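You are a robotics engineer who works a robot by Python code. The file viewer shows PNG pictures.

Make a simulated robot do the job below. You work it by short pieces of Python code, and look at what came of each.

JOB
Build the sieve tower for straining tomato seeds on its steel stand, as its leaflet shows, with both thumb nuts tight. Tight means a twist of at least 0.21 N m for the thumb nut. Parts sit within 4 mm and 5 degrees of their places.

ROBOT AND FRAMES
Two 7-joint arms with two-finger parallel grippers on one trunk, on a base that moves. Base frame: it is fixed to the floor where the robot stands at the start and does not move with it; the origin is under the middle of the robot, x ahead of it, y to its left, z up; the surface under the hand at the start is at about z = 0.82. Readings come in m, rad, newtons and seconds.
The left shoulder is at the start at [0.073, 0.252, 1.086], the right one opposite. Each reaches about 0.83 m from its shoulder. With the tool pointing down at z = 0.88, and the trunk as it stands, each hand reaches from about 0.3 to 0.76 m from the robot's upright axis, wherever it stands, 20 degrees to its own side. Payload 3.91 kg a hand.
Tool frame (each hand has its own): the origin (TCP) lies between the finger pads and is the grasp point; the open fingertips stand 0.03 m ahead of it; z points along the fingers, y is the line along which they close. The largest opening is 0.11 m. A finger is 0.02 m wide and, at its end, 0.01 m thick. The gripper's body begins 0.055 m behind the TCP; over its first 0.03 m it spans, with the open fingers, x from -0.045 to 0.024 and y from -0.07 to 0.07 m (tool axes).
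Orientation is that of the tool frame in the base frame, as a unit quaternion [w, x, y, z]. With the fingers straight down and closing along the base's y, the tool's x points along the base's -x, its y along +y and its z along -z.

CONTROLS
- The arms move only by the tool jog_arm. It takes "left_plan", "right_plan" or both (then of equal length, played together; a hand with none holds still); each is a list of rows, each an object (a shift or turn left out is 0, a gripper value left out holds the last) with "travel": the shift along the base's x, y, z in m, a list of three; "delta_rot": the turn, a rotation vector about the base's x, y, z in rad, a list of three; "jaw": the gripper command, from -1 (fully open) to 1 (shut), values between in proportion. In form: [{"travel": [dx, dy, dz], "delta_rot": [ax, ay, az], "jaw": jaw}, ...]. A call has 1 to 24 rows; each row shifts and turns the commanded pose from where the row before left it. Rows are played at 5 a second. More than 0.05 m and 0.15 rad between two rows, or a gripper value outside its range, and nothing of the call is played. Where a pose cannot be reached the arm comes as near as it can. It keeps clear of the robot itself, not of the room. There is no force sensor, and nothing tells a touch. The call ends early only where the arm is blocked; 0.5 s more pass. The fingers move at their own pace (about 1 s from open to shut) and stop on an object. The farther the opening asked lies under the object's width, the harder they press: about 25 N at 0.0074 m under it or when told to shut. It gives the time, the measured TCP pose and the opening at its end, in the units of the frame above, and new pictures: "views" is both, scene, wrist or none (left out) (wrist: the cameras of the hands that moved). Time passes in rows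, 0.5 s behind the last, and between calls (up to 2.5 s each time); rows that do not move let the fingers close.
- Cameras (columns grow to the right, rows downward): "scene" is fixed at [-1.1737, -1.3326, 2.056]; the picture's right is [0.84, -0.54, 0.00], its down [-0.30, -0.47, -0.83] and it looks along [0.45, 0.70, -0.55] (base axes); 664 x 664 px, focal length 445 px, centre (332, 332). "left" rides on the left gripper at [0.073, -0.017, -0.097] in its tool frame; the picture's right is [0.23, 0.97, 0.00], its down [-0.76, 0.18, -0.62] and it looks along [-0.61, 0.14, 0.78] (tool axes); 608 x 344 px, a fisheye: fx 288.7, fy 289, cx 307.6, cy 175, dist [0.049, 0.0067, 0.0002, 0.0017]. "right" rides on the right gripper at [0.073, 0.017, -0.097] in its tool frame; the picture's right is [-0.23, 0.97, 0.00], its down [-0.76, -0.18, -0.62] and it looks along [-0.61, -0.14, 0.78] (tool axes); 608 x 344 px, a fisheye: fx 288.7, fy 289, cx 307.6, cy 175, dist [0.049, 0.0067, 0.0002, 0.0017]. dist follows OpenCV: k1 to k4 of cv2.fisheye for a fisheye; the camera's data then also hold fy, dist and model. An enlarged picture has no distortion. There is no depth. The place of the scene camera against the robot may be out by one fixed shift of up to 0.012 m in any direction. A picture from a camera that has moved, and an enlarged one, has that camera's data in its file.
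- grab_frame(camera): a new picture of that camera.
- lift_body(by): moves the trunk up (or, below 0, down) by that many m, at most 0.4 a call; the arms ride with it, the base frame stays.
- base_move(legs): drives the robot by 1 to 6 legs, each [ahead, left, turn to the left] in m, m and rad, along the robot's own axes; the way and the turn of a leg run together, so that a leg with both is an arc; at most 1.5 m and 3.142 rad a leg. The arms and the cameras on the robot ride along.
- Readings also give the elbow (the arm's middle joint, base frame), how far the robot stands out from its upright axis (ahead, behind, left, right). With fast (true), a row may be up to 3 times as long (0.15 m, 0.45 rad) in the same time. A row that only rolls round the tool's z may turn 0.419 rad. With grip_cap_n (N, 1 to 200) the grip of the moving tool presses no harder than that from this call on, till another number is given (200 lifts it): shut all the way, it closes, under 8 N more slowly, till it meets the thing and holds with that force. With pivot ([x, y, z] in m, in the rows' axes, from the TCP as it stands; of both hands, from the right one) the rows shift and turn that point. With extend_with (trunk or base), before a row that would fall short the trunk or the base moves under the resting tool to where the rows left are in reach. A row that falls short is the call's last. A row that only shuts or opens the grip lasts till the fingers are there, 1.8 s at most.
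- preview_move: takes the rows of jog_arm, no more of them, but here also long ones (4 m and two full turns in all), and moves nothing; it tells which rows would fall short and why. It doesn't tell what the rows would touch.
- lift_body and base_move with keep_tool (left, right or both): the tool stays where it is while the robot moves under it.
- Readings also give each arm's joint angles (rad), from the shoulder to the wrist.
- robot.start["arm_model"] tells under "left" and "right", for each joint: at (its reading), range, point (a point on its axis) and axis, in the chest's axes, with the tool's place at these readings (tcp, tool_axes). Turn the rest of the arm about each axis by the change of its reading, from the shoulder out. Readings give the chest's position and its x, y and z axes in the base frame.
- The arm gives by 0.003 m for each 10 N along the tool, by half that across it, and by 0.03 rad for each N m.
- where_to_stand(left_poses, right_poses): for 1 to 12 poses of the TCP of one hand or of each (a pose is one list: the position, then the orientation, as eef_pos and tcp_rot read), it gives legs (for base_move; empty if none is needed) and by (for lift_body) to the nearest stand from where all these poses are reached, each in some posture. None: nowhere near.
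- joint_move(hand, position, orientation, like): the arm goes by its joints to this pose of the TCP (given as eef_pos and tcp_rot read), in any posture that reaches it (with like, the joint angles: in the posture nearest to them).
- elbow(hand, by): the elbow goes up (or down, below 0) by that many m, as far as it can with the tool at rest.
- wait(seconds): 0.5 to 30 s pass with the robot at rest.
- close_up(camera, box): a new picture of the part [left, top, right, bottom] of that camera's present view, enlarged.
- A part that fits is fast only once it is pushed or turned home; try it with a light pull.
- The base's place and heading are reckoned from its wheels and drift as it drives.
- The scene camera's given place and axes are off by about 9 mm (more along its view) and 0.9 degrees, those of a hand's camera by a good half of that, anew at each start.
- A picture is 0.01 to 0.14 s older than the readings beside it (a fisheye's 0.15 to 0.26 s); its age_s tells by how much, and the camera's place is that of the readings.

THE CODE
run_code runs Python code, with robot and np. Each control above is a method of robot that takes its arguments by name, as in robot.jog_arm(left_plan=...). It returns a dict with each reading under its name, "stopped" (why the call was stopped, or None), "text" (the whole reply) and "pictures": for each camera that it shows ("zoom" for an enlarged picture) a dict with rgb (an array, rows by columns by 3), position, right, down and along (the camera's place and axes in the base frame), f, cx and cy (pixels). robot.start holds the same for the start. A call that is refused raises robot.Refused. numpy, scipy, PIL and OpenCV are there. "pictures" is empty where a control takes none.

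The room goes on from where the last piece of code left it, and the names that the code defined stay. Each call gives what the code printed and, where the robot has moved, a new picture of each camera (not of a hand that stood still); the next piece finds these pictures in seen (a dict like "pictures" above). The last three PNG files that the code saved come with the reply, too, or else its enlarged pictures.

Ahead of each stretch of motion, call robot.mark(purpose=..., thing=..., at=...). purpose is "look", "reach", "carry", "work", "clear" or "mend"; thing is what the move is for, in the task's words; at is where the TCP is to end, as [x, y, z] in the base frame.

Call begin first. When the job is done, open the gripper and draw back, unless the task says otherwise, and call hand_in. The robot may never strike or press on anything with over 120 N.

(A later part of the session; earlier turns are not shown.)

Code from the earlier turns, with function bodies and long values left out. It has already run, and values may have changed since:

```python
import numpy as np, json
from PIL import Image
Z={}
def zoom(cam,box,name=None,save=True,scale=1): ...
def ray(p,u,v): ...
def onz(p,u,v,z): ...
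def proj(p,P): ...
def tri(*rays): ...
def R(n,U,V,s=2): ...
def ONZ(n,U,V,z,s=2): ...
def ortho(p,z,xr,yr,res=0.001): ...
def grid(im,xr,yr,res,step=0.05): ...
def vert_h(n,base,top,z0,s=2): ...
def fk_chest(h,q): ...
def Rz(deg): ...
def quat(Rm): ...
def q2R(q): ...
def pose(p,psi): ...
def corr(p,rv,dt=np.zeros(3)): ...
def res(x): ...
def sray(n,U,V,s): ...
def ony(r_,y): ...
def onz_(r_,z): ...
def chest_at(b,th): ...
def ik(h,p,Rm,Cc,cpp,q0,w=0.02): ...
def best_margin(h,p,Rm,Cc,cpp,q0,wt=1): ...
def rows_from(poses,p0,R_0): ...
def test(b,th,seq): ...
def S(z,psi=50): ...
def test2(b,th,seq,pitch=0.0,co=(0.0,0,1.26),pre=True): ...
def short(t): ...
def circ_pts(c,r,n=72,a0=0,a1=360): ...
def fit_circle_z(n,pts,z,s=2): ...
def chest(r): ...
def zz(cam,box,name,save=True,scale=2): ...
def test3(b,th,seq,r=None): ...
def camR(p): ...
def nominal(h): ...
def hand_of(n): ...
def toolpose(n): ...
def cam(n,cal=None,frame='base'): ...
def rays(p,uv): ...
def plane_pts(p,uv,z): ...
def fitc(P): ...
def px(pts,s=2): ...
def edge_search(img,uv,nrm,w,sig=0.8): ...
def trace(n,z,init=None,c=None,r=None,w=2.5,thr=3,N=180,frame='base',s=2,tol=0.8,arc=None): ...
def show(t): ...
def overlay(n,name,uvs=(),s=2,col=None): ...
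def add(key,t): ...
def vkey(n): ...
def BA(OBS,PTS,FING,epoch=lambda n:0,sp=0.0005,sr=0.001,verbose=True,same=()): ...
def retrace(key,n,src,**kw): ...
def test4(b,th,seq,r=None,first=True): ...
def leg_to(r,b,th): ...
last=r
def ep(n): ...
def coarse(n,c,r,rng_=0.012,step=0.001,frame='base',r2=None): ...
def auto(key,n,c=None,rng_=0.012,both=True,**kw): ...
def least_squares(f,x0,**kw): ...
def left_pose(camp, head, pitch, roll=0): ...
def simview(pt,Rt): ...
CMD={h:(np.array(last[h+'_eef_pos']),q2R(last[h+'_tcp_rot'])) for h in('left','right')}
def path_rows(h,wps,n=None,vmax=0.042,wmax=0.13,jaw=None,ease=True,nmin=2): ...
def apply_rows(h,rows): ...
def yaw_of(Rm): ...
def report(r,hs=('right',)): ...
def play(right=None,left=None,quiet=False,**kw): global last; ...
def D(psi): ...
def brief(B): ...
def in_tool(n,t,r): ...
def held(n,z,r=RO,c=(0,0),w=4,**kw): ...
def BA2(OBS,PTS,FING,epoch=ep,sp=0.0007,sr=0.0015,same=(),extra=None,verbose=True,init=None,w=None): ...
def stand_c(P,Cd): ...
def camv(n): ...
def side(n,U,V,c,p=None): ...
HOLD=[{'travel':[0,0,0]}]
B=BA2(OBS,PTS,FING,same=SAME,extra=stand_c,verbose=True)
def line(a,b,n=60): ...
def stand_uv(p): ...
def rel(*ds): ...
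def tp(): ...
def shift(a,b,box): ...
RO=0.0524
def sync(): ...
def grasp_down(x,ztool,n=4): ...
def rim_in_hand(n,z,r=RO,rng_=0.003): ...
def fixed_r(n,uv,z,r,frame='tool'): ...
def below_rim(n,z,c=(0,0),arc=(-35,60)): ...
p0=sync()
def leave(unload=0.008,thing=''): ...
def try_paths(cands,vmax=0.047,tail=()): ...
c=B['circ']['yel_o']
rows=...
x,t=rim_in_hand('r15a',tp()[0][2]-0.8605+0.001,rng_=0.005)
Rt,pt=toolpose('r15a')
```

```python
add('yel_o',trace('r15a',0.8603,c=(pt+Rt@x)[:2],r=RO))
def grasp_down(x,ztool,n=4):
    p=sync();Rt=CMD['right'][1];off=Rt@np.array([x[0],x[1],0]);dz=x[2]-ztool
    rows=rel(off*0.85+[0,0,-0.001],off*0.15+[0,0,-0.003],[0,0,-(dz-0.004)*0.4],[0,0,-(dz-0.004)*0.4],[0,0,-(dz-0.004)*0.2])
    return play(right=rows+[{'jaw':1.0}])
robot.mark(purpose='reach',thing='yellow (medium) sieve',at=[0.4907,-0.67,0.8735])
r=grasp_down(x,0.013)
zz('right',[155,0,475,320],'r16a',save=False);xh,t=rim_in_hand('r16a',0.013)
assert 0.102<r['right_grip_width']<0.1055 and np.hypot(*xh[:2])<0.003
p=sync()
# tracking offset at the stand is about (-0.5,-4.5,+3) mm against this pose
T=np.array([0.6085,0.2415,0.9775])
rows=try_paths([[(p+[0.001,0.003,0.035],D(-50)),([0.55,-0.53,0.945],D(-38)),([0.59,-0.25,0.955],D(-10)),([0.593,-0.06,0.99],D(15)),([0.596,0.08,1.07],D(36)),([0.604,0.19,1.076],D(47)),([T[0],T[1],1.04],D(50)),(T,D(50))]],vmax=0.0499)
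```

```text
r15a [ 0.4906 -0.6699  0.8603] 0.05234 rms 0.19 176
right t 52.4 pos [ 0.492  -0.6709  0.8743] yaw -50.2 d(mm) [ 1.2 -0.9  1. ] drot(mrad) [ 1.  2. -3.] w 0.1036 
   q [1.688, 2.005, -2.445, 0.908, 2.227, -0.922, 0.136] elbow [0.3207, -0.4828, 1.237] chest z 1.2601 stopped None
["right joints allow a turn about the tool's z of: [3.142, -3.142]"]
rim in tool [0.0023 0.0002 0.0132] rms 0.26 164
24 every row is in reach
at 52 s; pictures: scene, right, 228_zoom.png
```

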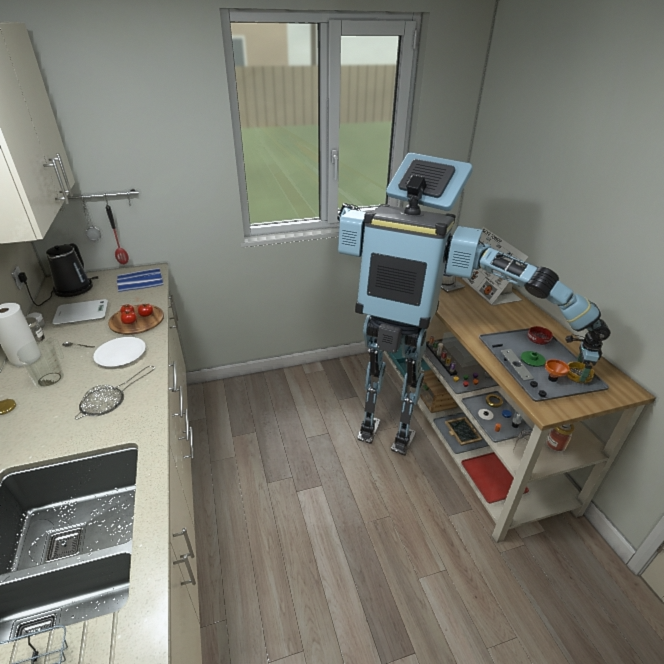

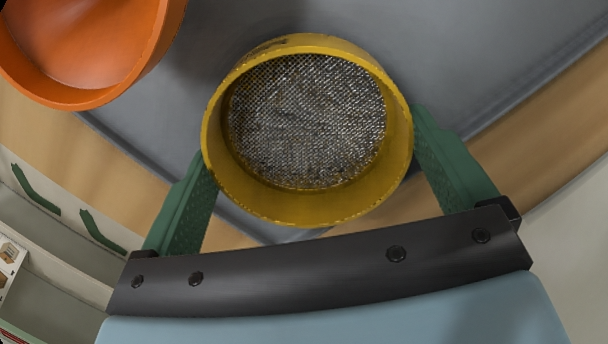

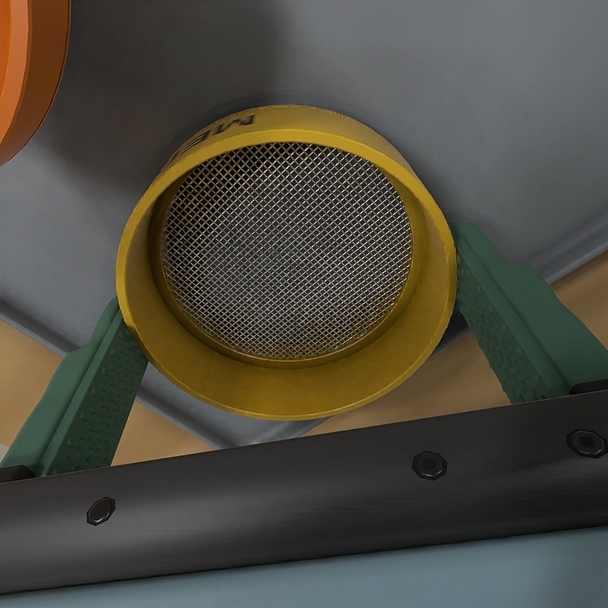

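```python
def settle(s=0.5):
    global last
    last=robot.wait(seconds=s);return last
T=np.array([0.6098,0.241,0.975])
rows=try_paths([[(p+[0.001,0.003,0.035],D(-50)),([0.55,-0.53,0.945],D(-38)),([0.59,-0.25,0.955],D(-10)),([0.593,-0.06,0.99],D(15)),([0.596,0.08,1.07],D(36)),([0.604,0.19,1.076],D(47)),([T[0],T[1],1.04],D(50)),(T,D(50))]],vmax=0.0499)
print(max(np.linalg.norm(w['travel']) for w in rows))
robot.mark(purpose='carry',thing='yellow (medium) sieve',at=[0.6095,0.239,0.961])
r=play(right=rows);settle();print(tp()[0],tp()[0]-CMD['right'][0])
zz('right',[155,0,475,320],'r17a',save=False);zz('right',[235,0,385,75],'r17c',save=False);zz('left',[228,50,352,170],'l13b')
xh,t=rim_in_hand('r17a',0.0132)
def check_over(n,xh,zrim):
    p=cam(n,frame='tool');zt=toolpose(n)[1][2]-zrim
    overlay(n,n,[proj(p,circ_pts([xh[0],xh[1],zt],RO,180)),proj(p,circ_pts([xh[0],xh[1],zt],RO-0.003,180))]);print('lower rim at tool z',zt)
check_over('r17c',xh,0.9185)
```

```text
24 every row is in reach
0.04789257648985259
right t 57.7 pos [0.6094 0.2428 0.98  ] yaw 49.9 d(mm) [-0.4  1.8  5. ] drot(mrad) [ 3. -1. -2.] w 0.1036 
   q [1.393, 0.37, -1.332, 1.316, 1.257, -1.611, 0.623] elbow [0.5556, -0.0641, 1.1661] chest z 1.2606 stopped None
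["right joints allow a turn about the tool's z of: [2.443, -3.665]"]
[0.61   0.2405 0.9778] [ 0.0002 -0.0005  0.0028]
rim in tool [0.0023 0.0002 0.0132] rms 0.25 162
lower rim at tool z 0.05932627575295102
at 58 s; pictures: scene, right, l13b.png, r17c.png
```

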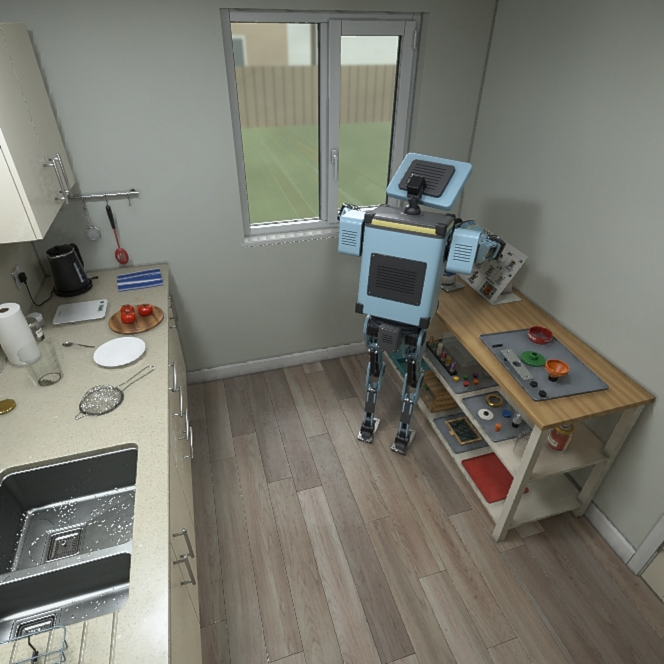

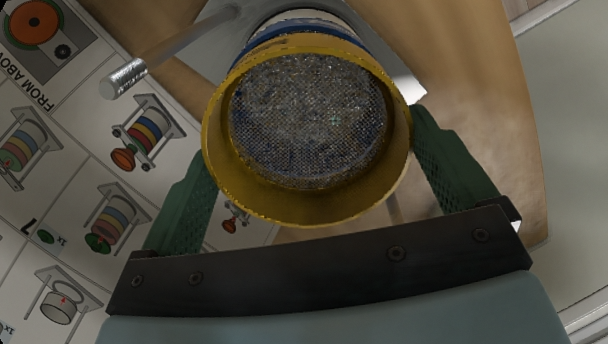

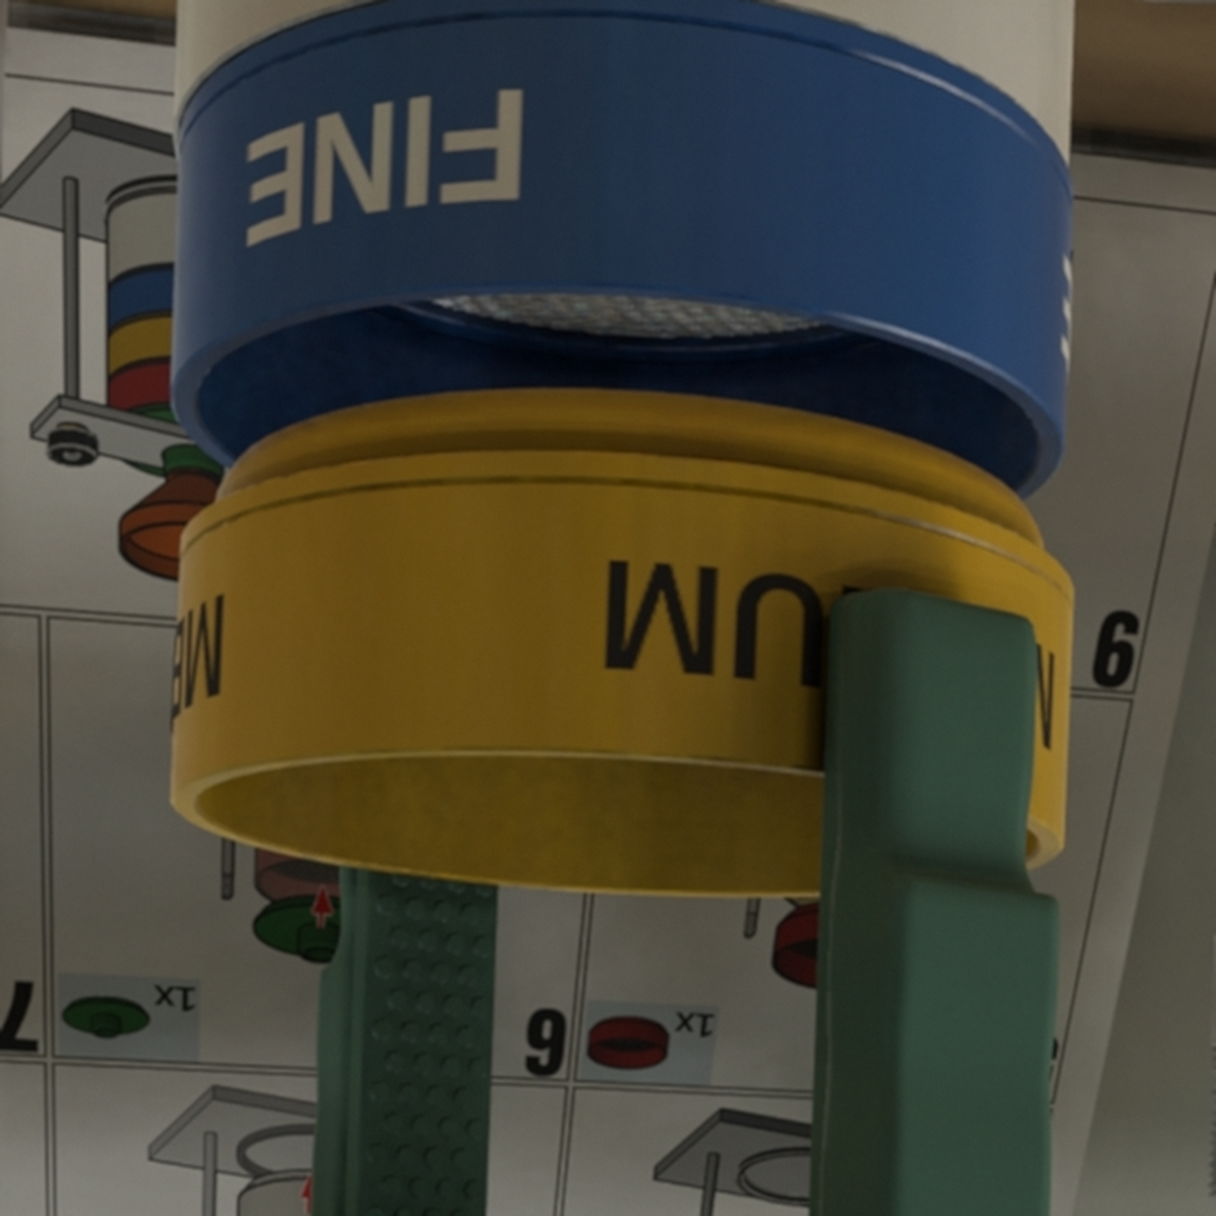

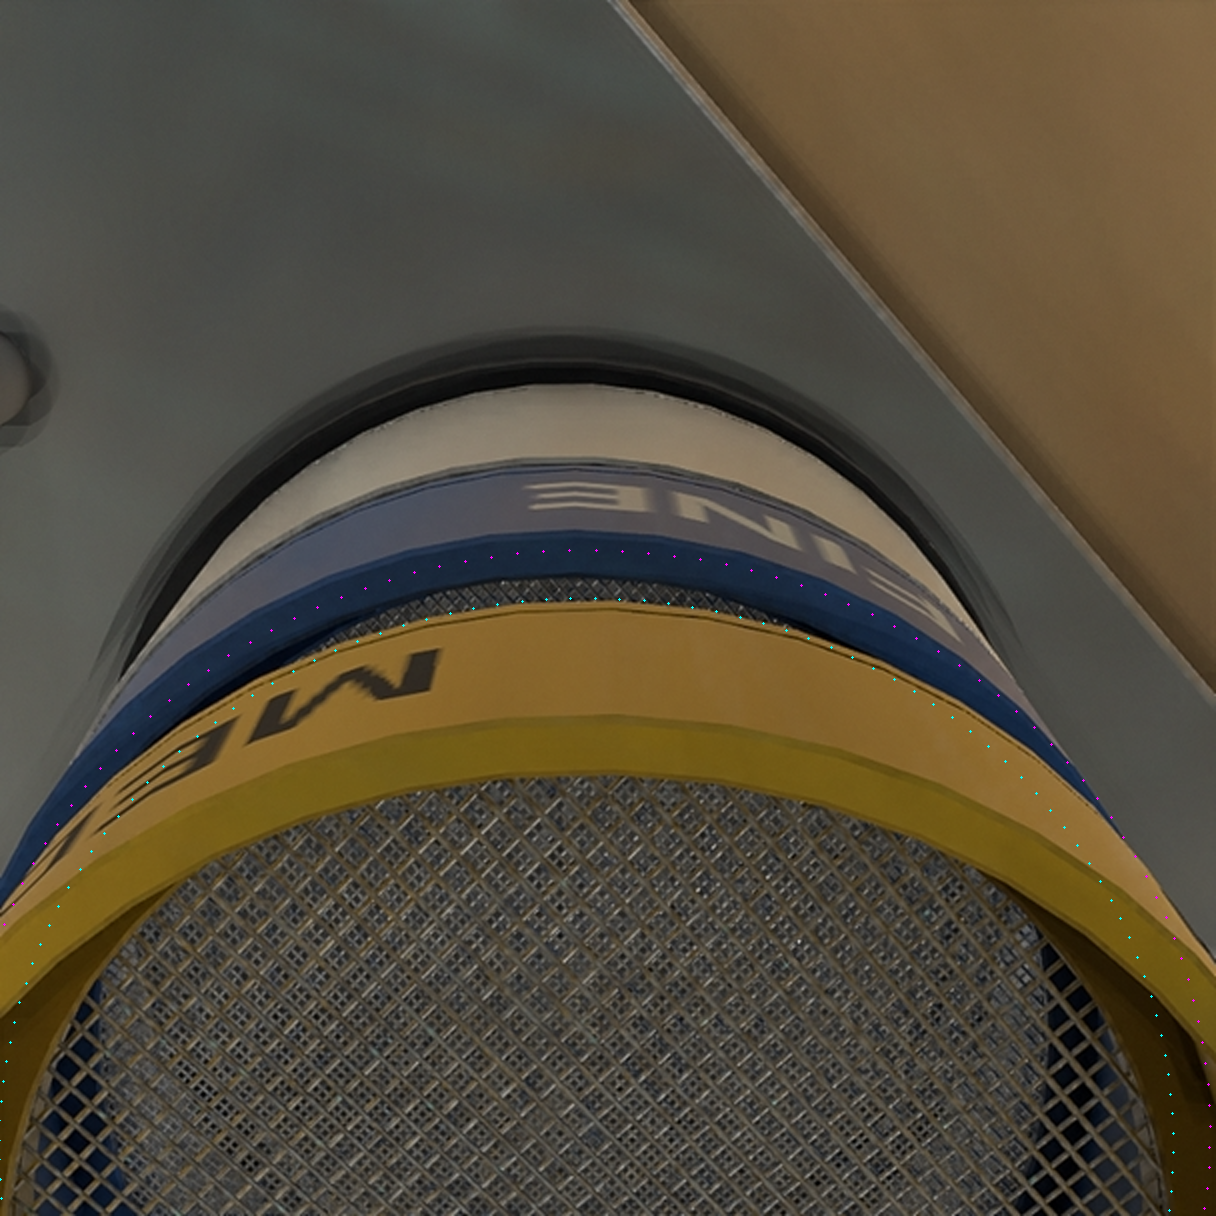

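```python
p0=sync()
robot.mark(purpose='work',thing='yellow (medium) sieve: seat and press home',at=[0.6097,0.2388,0.961])
r=play(right=rel([-0.0003,-0.0017,-0.003],[0,0,-0.005],[0,0,-0.006],[0,0,-0.006],[0,0,-0.004])+HOLD)
print(tp()[0],tp()[0]-p0)
zz('left',[228,50,352,170],'l14b');zz('right',[155,0,475,320],'r18a',save=False);xh,t=rim_in_hand('r18a',0.0132)
```

```text
right t 59.6 pos [0.6092 0.2405 0.9615] yaw 49.9 d(mm) [-0.5  1.7  7.7] drot(mrad) [ 2. -4. -2.] w 0.1036 
   q [1.363, 0.368, -1.337, 1.3, 1.236, -1.581, 0.611] elbow [0.5551, -0.0619, 1.1583] chest z 1.2603 stopped None
["right joints allow a turn about the tool's z of: [2.443, -3.665]"]
[0.609  0.2406 0.9613] [-0.001   0.0001 -0.0165]
rim in tool [0.0022 0.0001 0.0134] rms 0.25 174
at 60 s; pictures: scene, right, l14b.png
```

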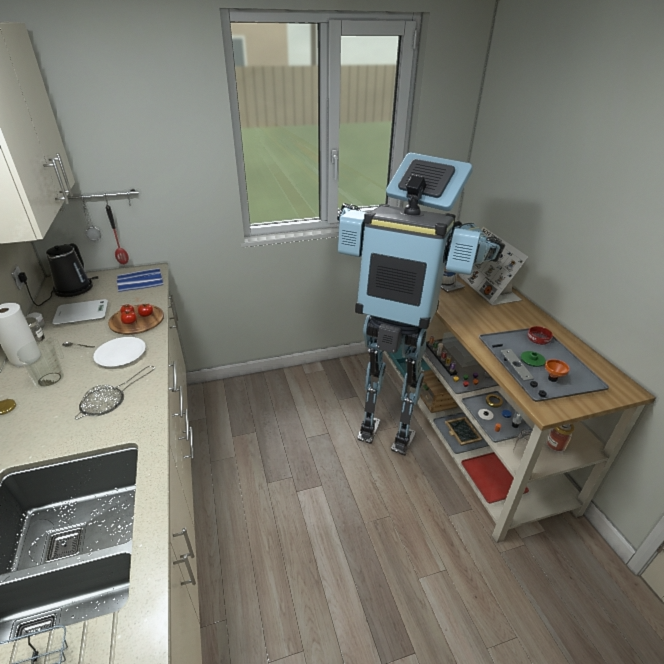

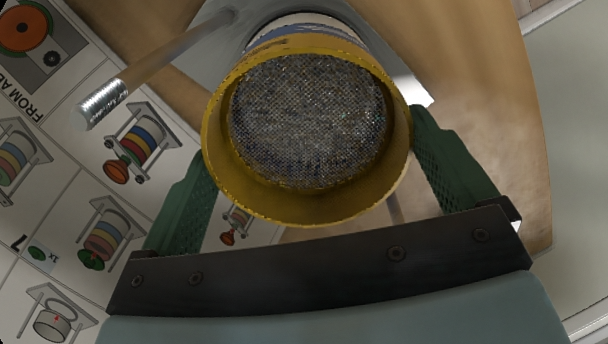

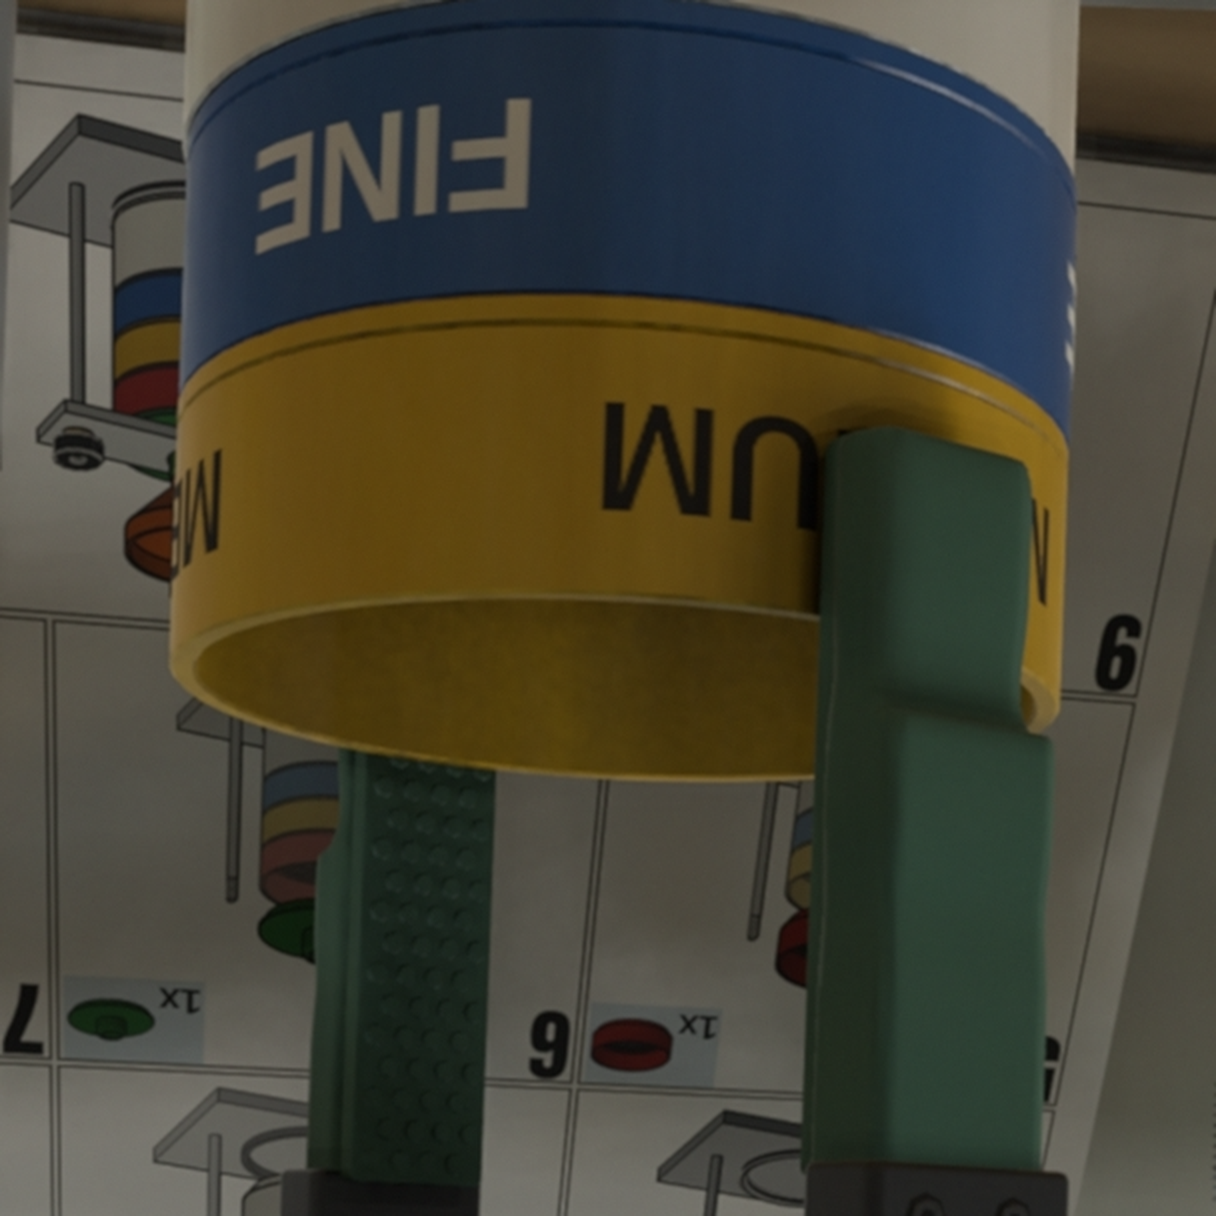

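```python
r=leave(0.007,'yellow (medium) sieve')
c=B['circ']['red_o'];print(c)
robot.mark(purpose='reach',thing='red (coarse) sieve',at=[c[0],c[1],0.874])
rows=try_paths([[([0.607,0.235,1.04],D(50)),([0.597,0.15,1.06],D(42)),([0.595,-0.03,1.0],D(18)),([0.59,-0.25,0.95],D(-18)),([c[0],c[1]+0.008,0.917],D(-39)),([c[0],c[1],0.9],D(-40))]],vmax=0.048)
r=play(right=rows+HOLD*2);print(tp()[0]-CMD['right'][0])
zz('right',[175,0,455,280],'r19a')
x,t=rim_in_hand('r19a',tp()[0][2]-0.8605,rng_=0.005);Rt,pt=toolpose('r19a');print(pt+Rt@x,pt)
overlay('r19a','r19a',[t['uv']])
```

```text
[ 0.5865 -0.4076  0.8602  0.0524]
17 every row is in reach
right t 64.9 pos [ 0.5887 -0.4068  0.898 ] yaw -40.0 d(mm) [ 2.2  0.8 -2. ] drot(mrad) [1. 2. 0.] w 0.1102 
   q [0.918, 1.899, -1.632, 1.756, 1.71, -0.742, 1.077] elbow [0.3812, -0.4562, 1.3132] chest z 1.2612 stopped None
["right joints allow a turn about the tool's z of: [1.92, -4.014]"]
[ 0.002  -0.0011 -0.0026]
rim in tool [ 0.0029 -0.0006  0.0375] rms 0.25 176
[ 0.5858 -0.4072  0.8599] [ 0.5886 -0.4087  0.8974]
at 65 s; pictures: scene, right, r19a.png
```

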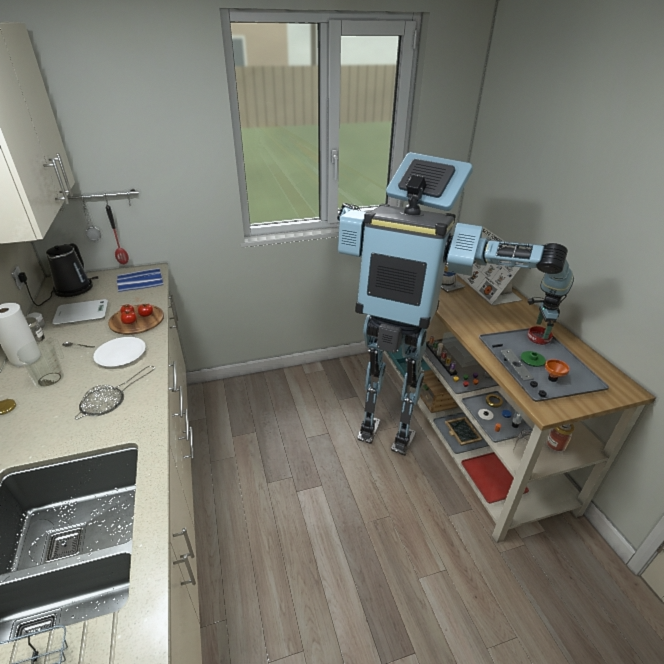

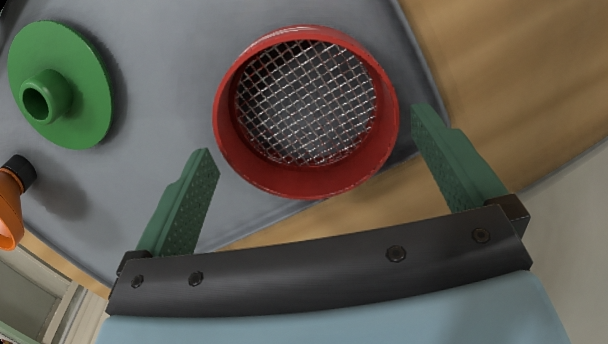

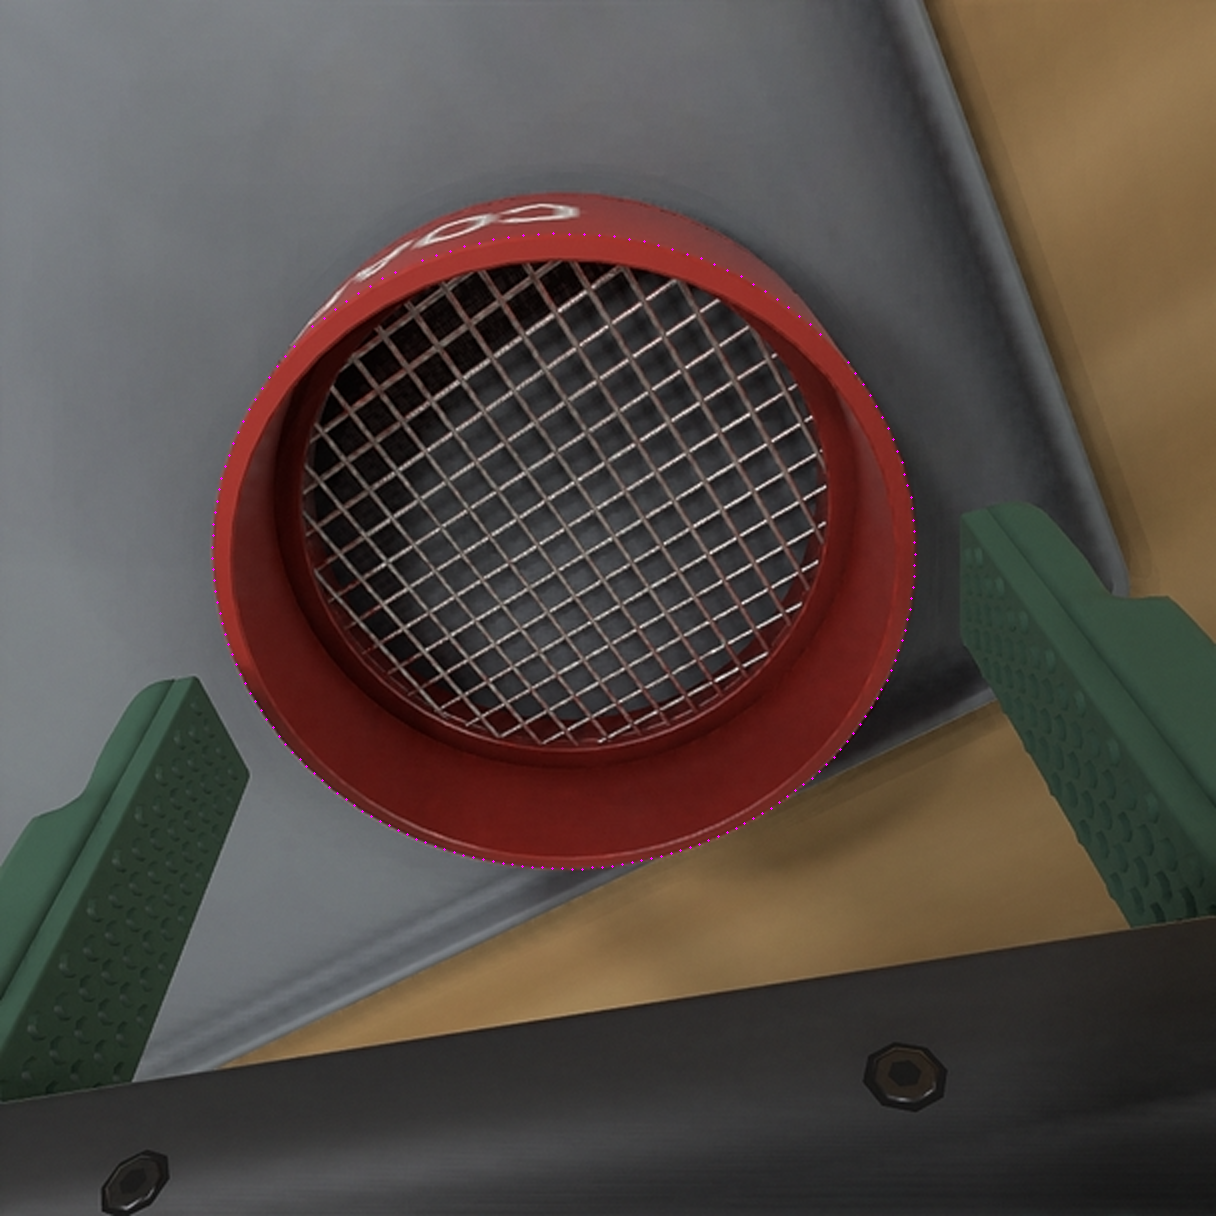

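```python
add('red_o',trace('r19a',0.8599,c=(pt+Rt@x)[:2],r=RO));zz('right',[0,10,135,160],'r19b',save=False)
robot.mark(purpose='reach',thing='red (coarse) sieve',at=[0.5858,-0.4072,0.873])
r=grasp_down(x,0.013)
zz('right',[155,0,475,320],'r20a',save=False);xh,t=rim_in_hand('r20a',0.013)
assert 0.102<r['right_grip_width']<0.1055 and np.hypot(*xh[:2])<0.003
p=sync()
T=np.array([0.6078,0.238,1.006])-D(50)@np.array([xh[0],xh[1],0])+np.array([0.0015,-0.0005,-0.002])
rows=try_paths([[(p+[0.001,0.003,0.035],D(-39)),([0.59,-0.25,0.95],D(-12)),([0.593,-0.06,0.99],D(15)),([0.596,0.08,1.07],D(36)),([0.604,0.19,1.076],D(47)),([T[0],T[1],1.045],D(50)),(T,D(50))]],vmax=0.047)
robot.mark(purpose='carry',thing='red (coarse) sieve',at=[0.608,0.238,0.991])
r=play(right=rows+HOLD*2);print(tp()[0],tp()[0]-CMD['right'][0])
zz('right',[155,0,475,320],'r21a',save=False);zz('right',[235,0,385,75],'r21c',save=False);zz('left',[228,70,352,190],'l15b')
xh,t=rim_in_hand('r21a',0.013)
check_over('r21c',xh,0.948)
```

```text
r19a [ 0.5858 -0.4072  0.8599] 0.05236 rms 0.22 176
right t 67.1 pos [ 0.5845 -0.4067  0.8735] yaw -39.9 d(mm) [-1.4  0.6  0.6] drot(mrad) [1. 2. 2.] w 0.1041 
   q [0.939, 1.854, -1.7, 1.728, 1.686, -0.691, 1.094] elbow [0.3923, -0.4552, 1.298] chest z 1.2602 stopped None
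["right joints allow a turn about the tool's z of: [1.92, -4.014]"]
rim in tool [-0.0002  0.0002  0.0131] rms 0.29 163
19 every row is in reach
right t 71.6 pos [0.6093 0.2404 1.0017] yaw 50.1 d(mm) [-0.   3.1 -2.3] drot(mrad) [-0. -0.  1.] w 0.1041 
   q [1.419, 0.384, -1.307, 1.342, 1.278, -1.655, 0.628] elbow [0.5616, -0.0644, 1.1748] chest z 1.2599 stopped None
["right joints allow a turn about the tool's z of: [2.618, -3.665]"]
[0.6116 0.2375 1.0013] [ 0.0023  0.0002 -0.0027]
rim in tool [-0.0002  0.0001  0.0132] rms 0.28 167
lower rim at tool z 0.05334743450161916
at 72 s; pictures: scene, right, l15b.png, r21c.png
```

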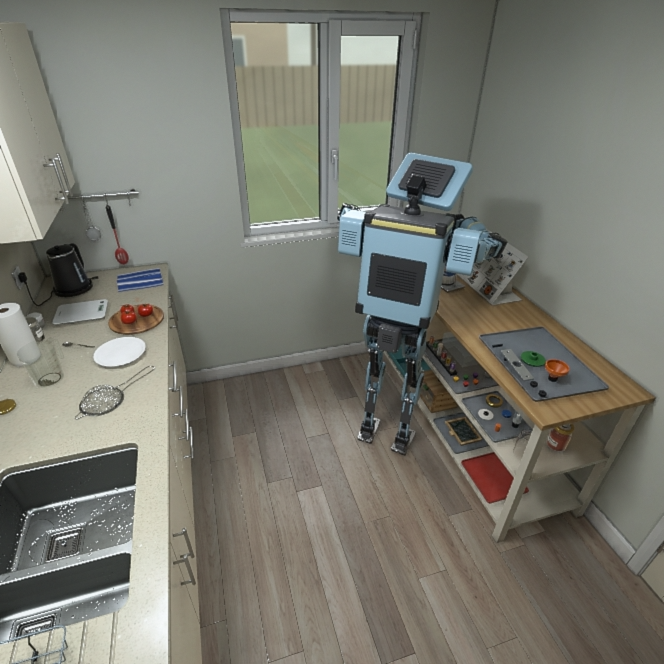

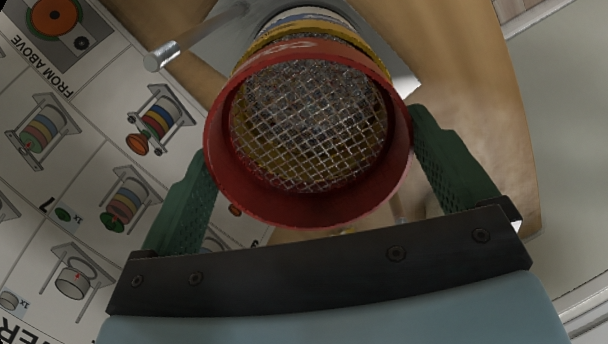

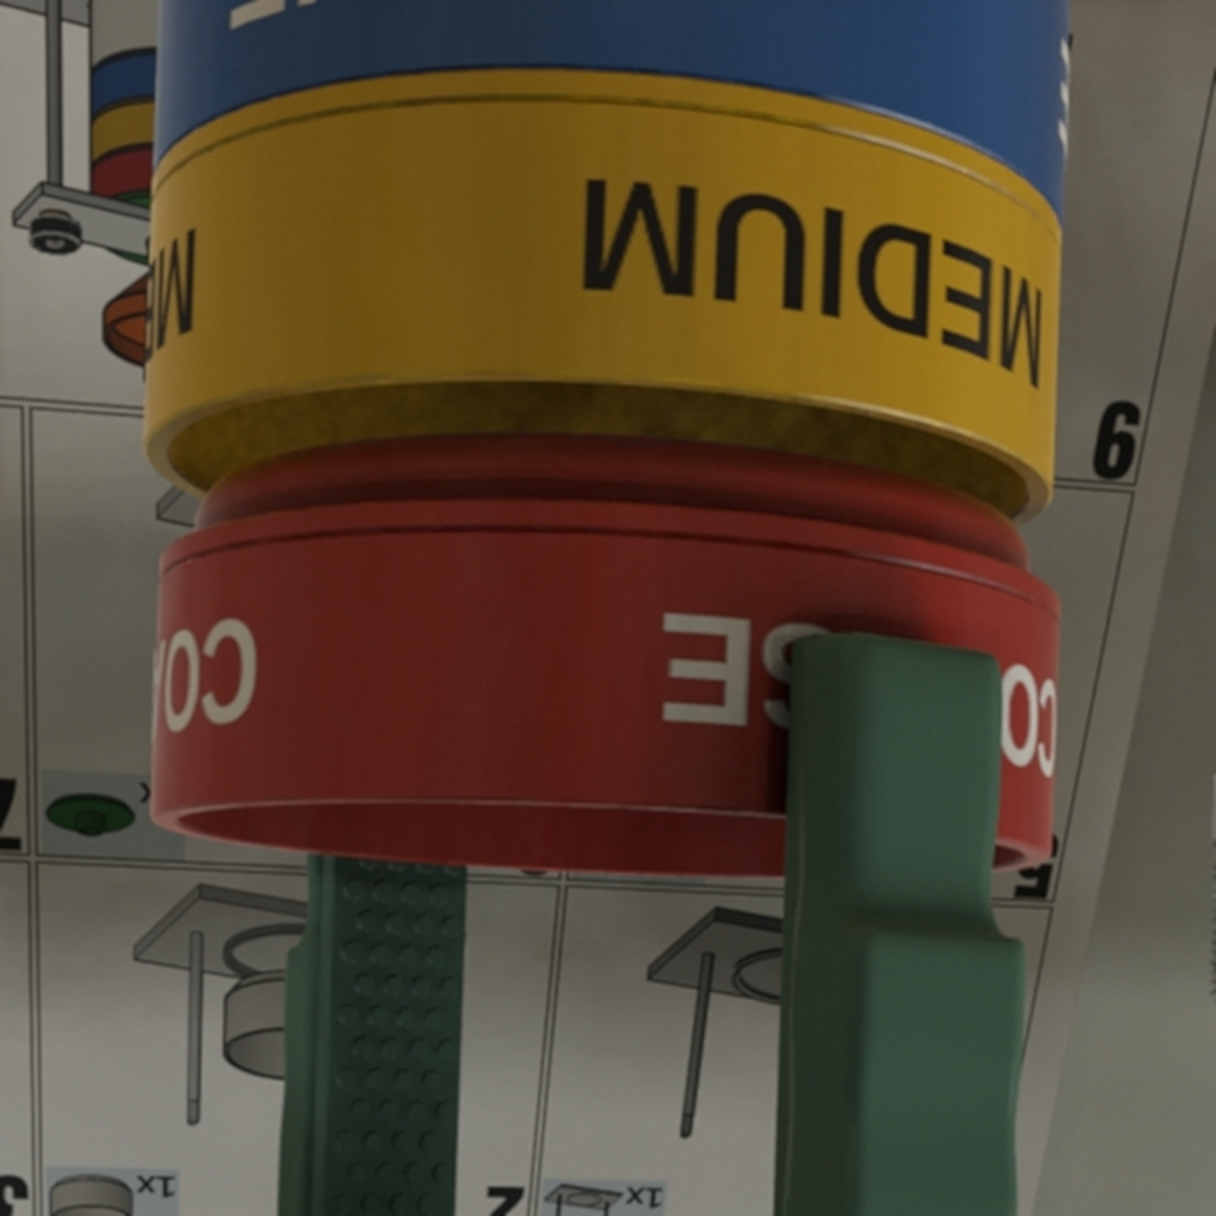

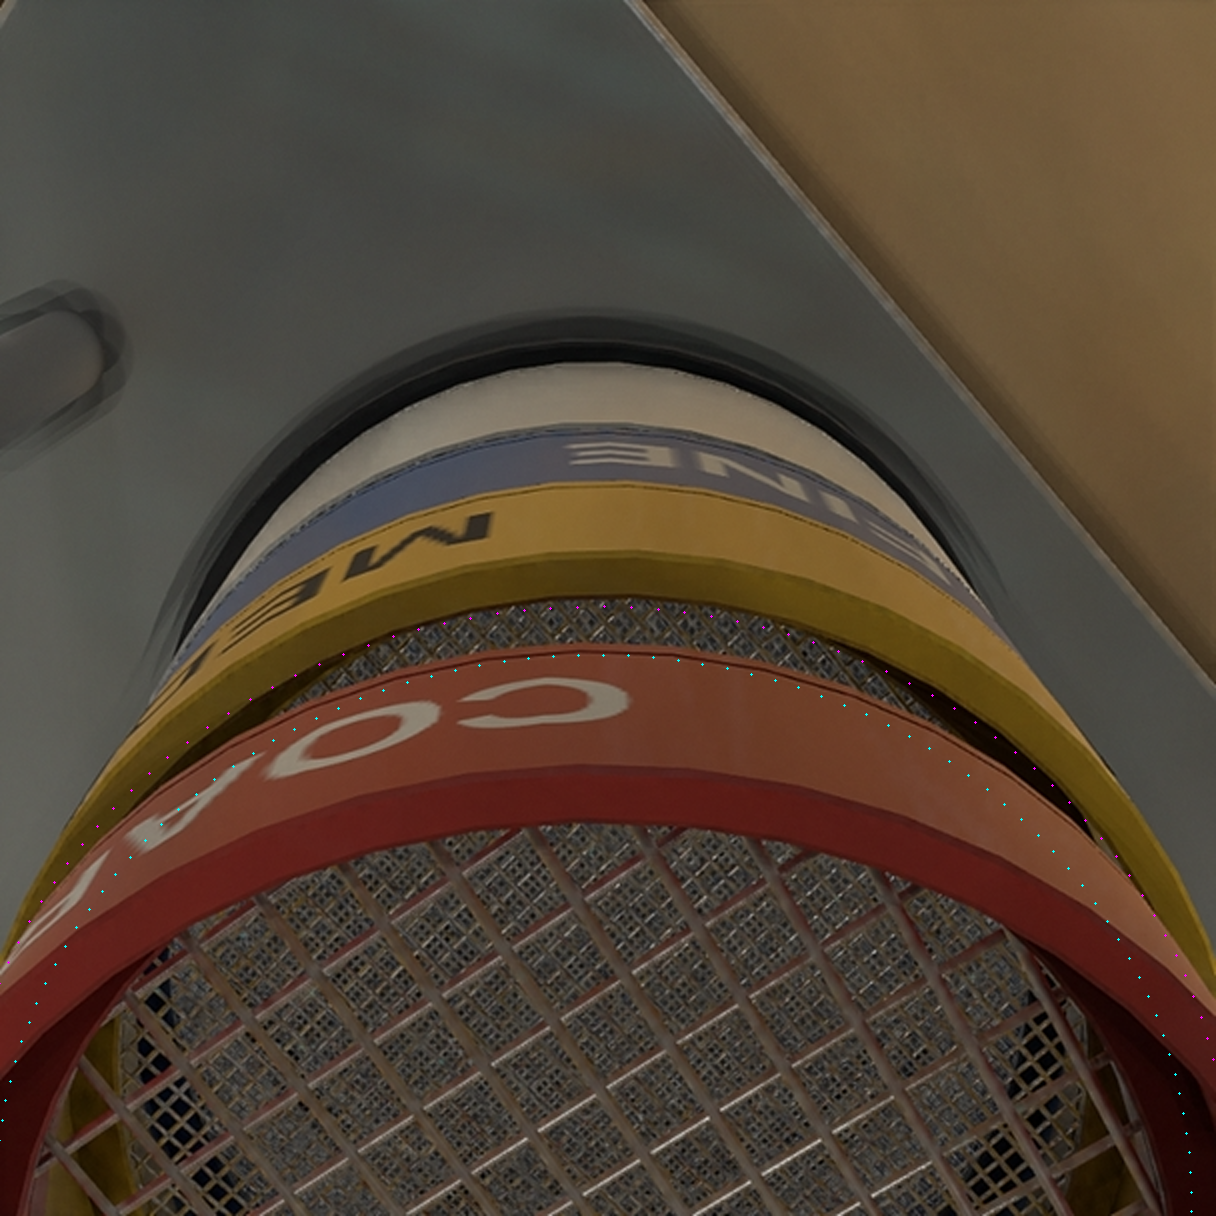

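```python
off,e=fixed_r('r21c',px([(100,779),(300,630),(480,565),(640,551),(900,607),(1100,757)]),0.0545,RO);print(off,e,D(50)@np.r_[off-xh[:2],0])
p0=sync()
robot.mark(purpose='work',thing='red (coarse) sieve: seat and press home',at=[0.608,0.237,0.99])
r=play(right=rel([-0.003,-0.001,0],[-0.0003,-0.0001,-0.002],[0,0,-0.005],[0,0,-0.006],[0,0,-0.005])+HOLD)
print(tp()[0],tp()[0]-p0)
zz('left',[228,70,352,190],'l16b');zz('right',[155,0,475,320],'r22a',save=False);xh,t=rim_in_hand('r22a',0.0132)
zz('right',[130,15,210,95],'r22b')
Image.fromarray(Z['r19b']['rgb']).resize((1216,1216),Image.LANCZOS).save('r19b.png')
```

```text
[0.0026 0.0023] 1.4967350628890221 [-0.0035 -0.0007  0.    ]
right t 73.0 pos [0.6046 0.2377 0.9921] yaw 50.1 d(mm) [-3.7  1.3  8.8] drot(mrad) [-2. -1.  1.] w 0.1041 
   q [1.398, 0.384, -1.311, 1.354, 1.262, -1.644, 0.641] elbow [0.5611, -0.0676, 1.1695] chest z 1.2608 stopped None
["right joints allow a turn about the tool's z of: [2.618, -3.665]"]
[0.6053 0.2364 0.9916] [-0.0062 -0.001  -0.0097]
rim in tool [-0.0003  0.0001  0.0133] rms 0.23 168
at 73 s; pictures: scene, right, l16b.png, r22b.png, r19b.png
```

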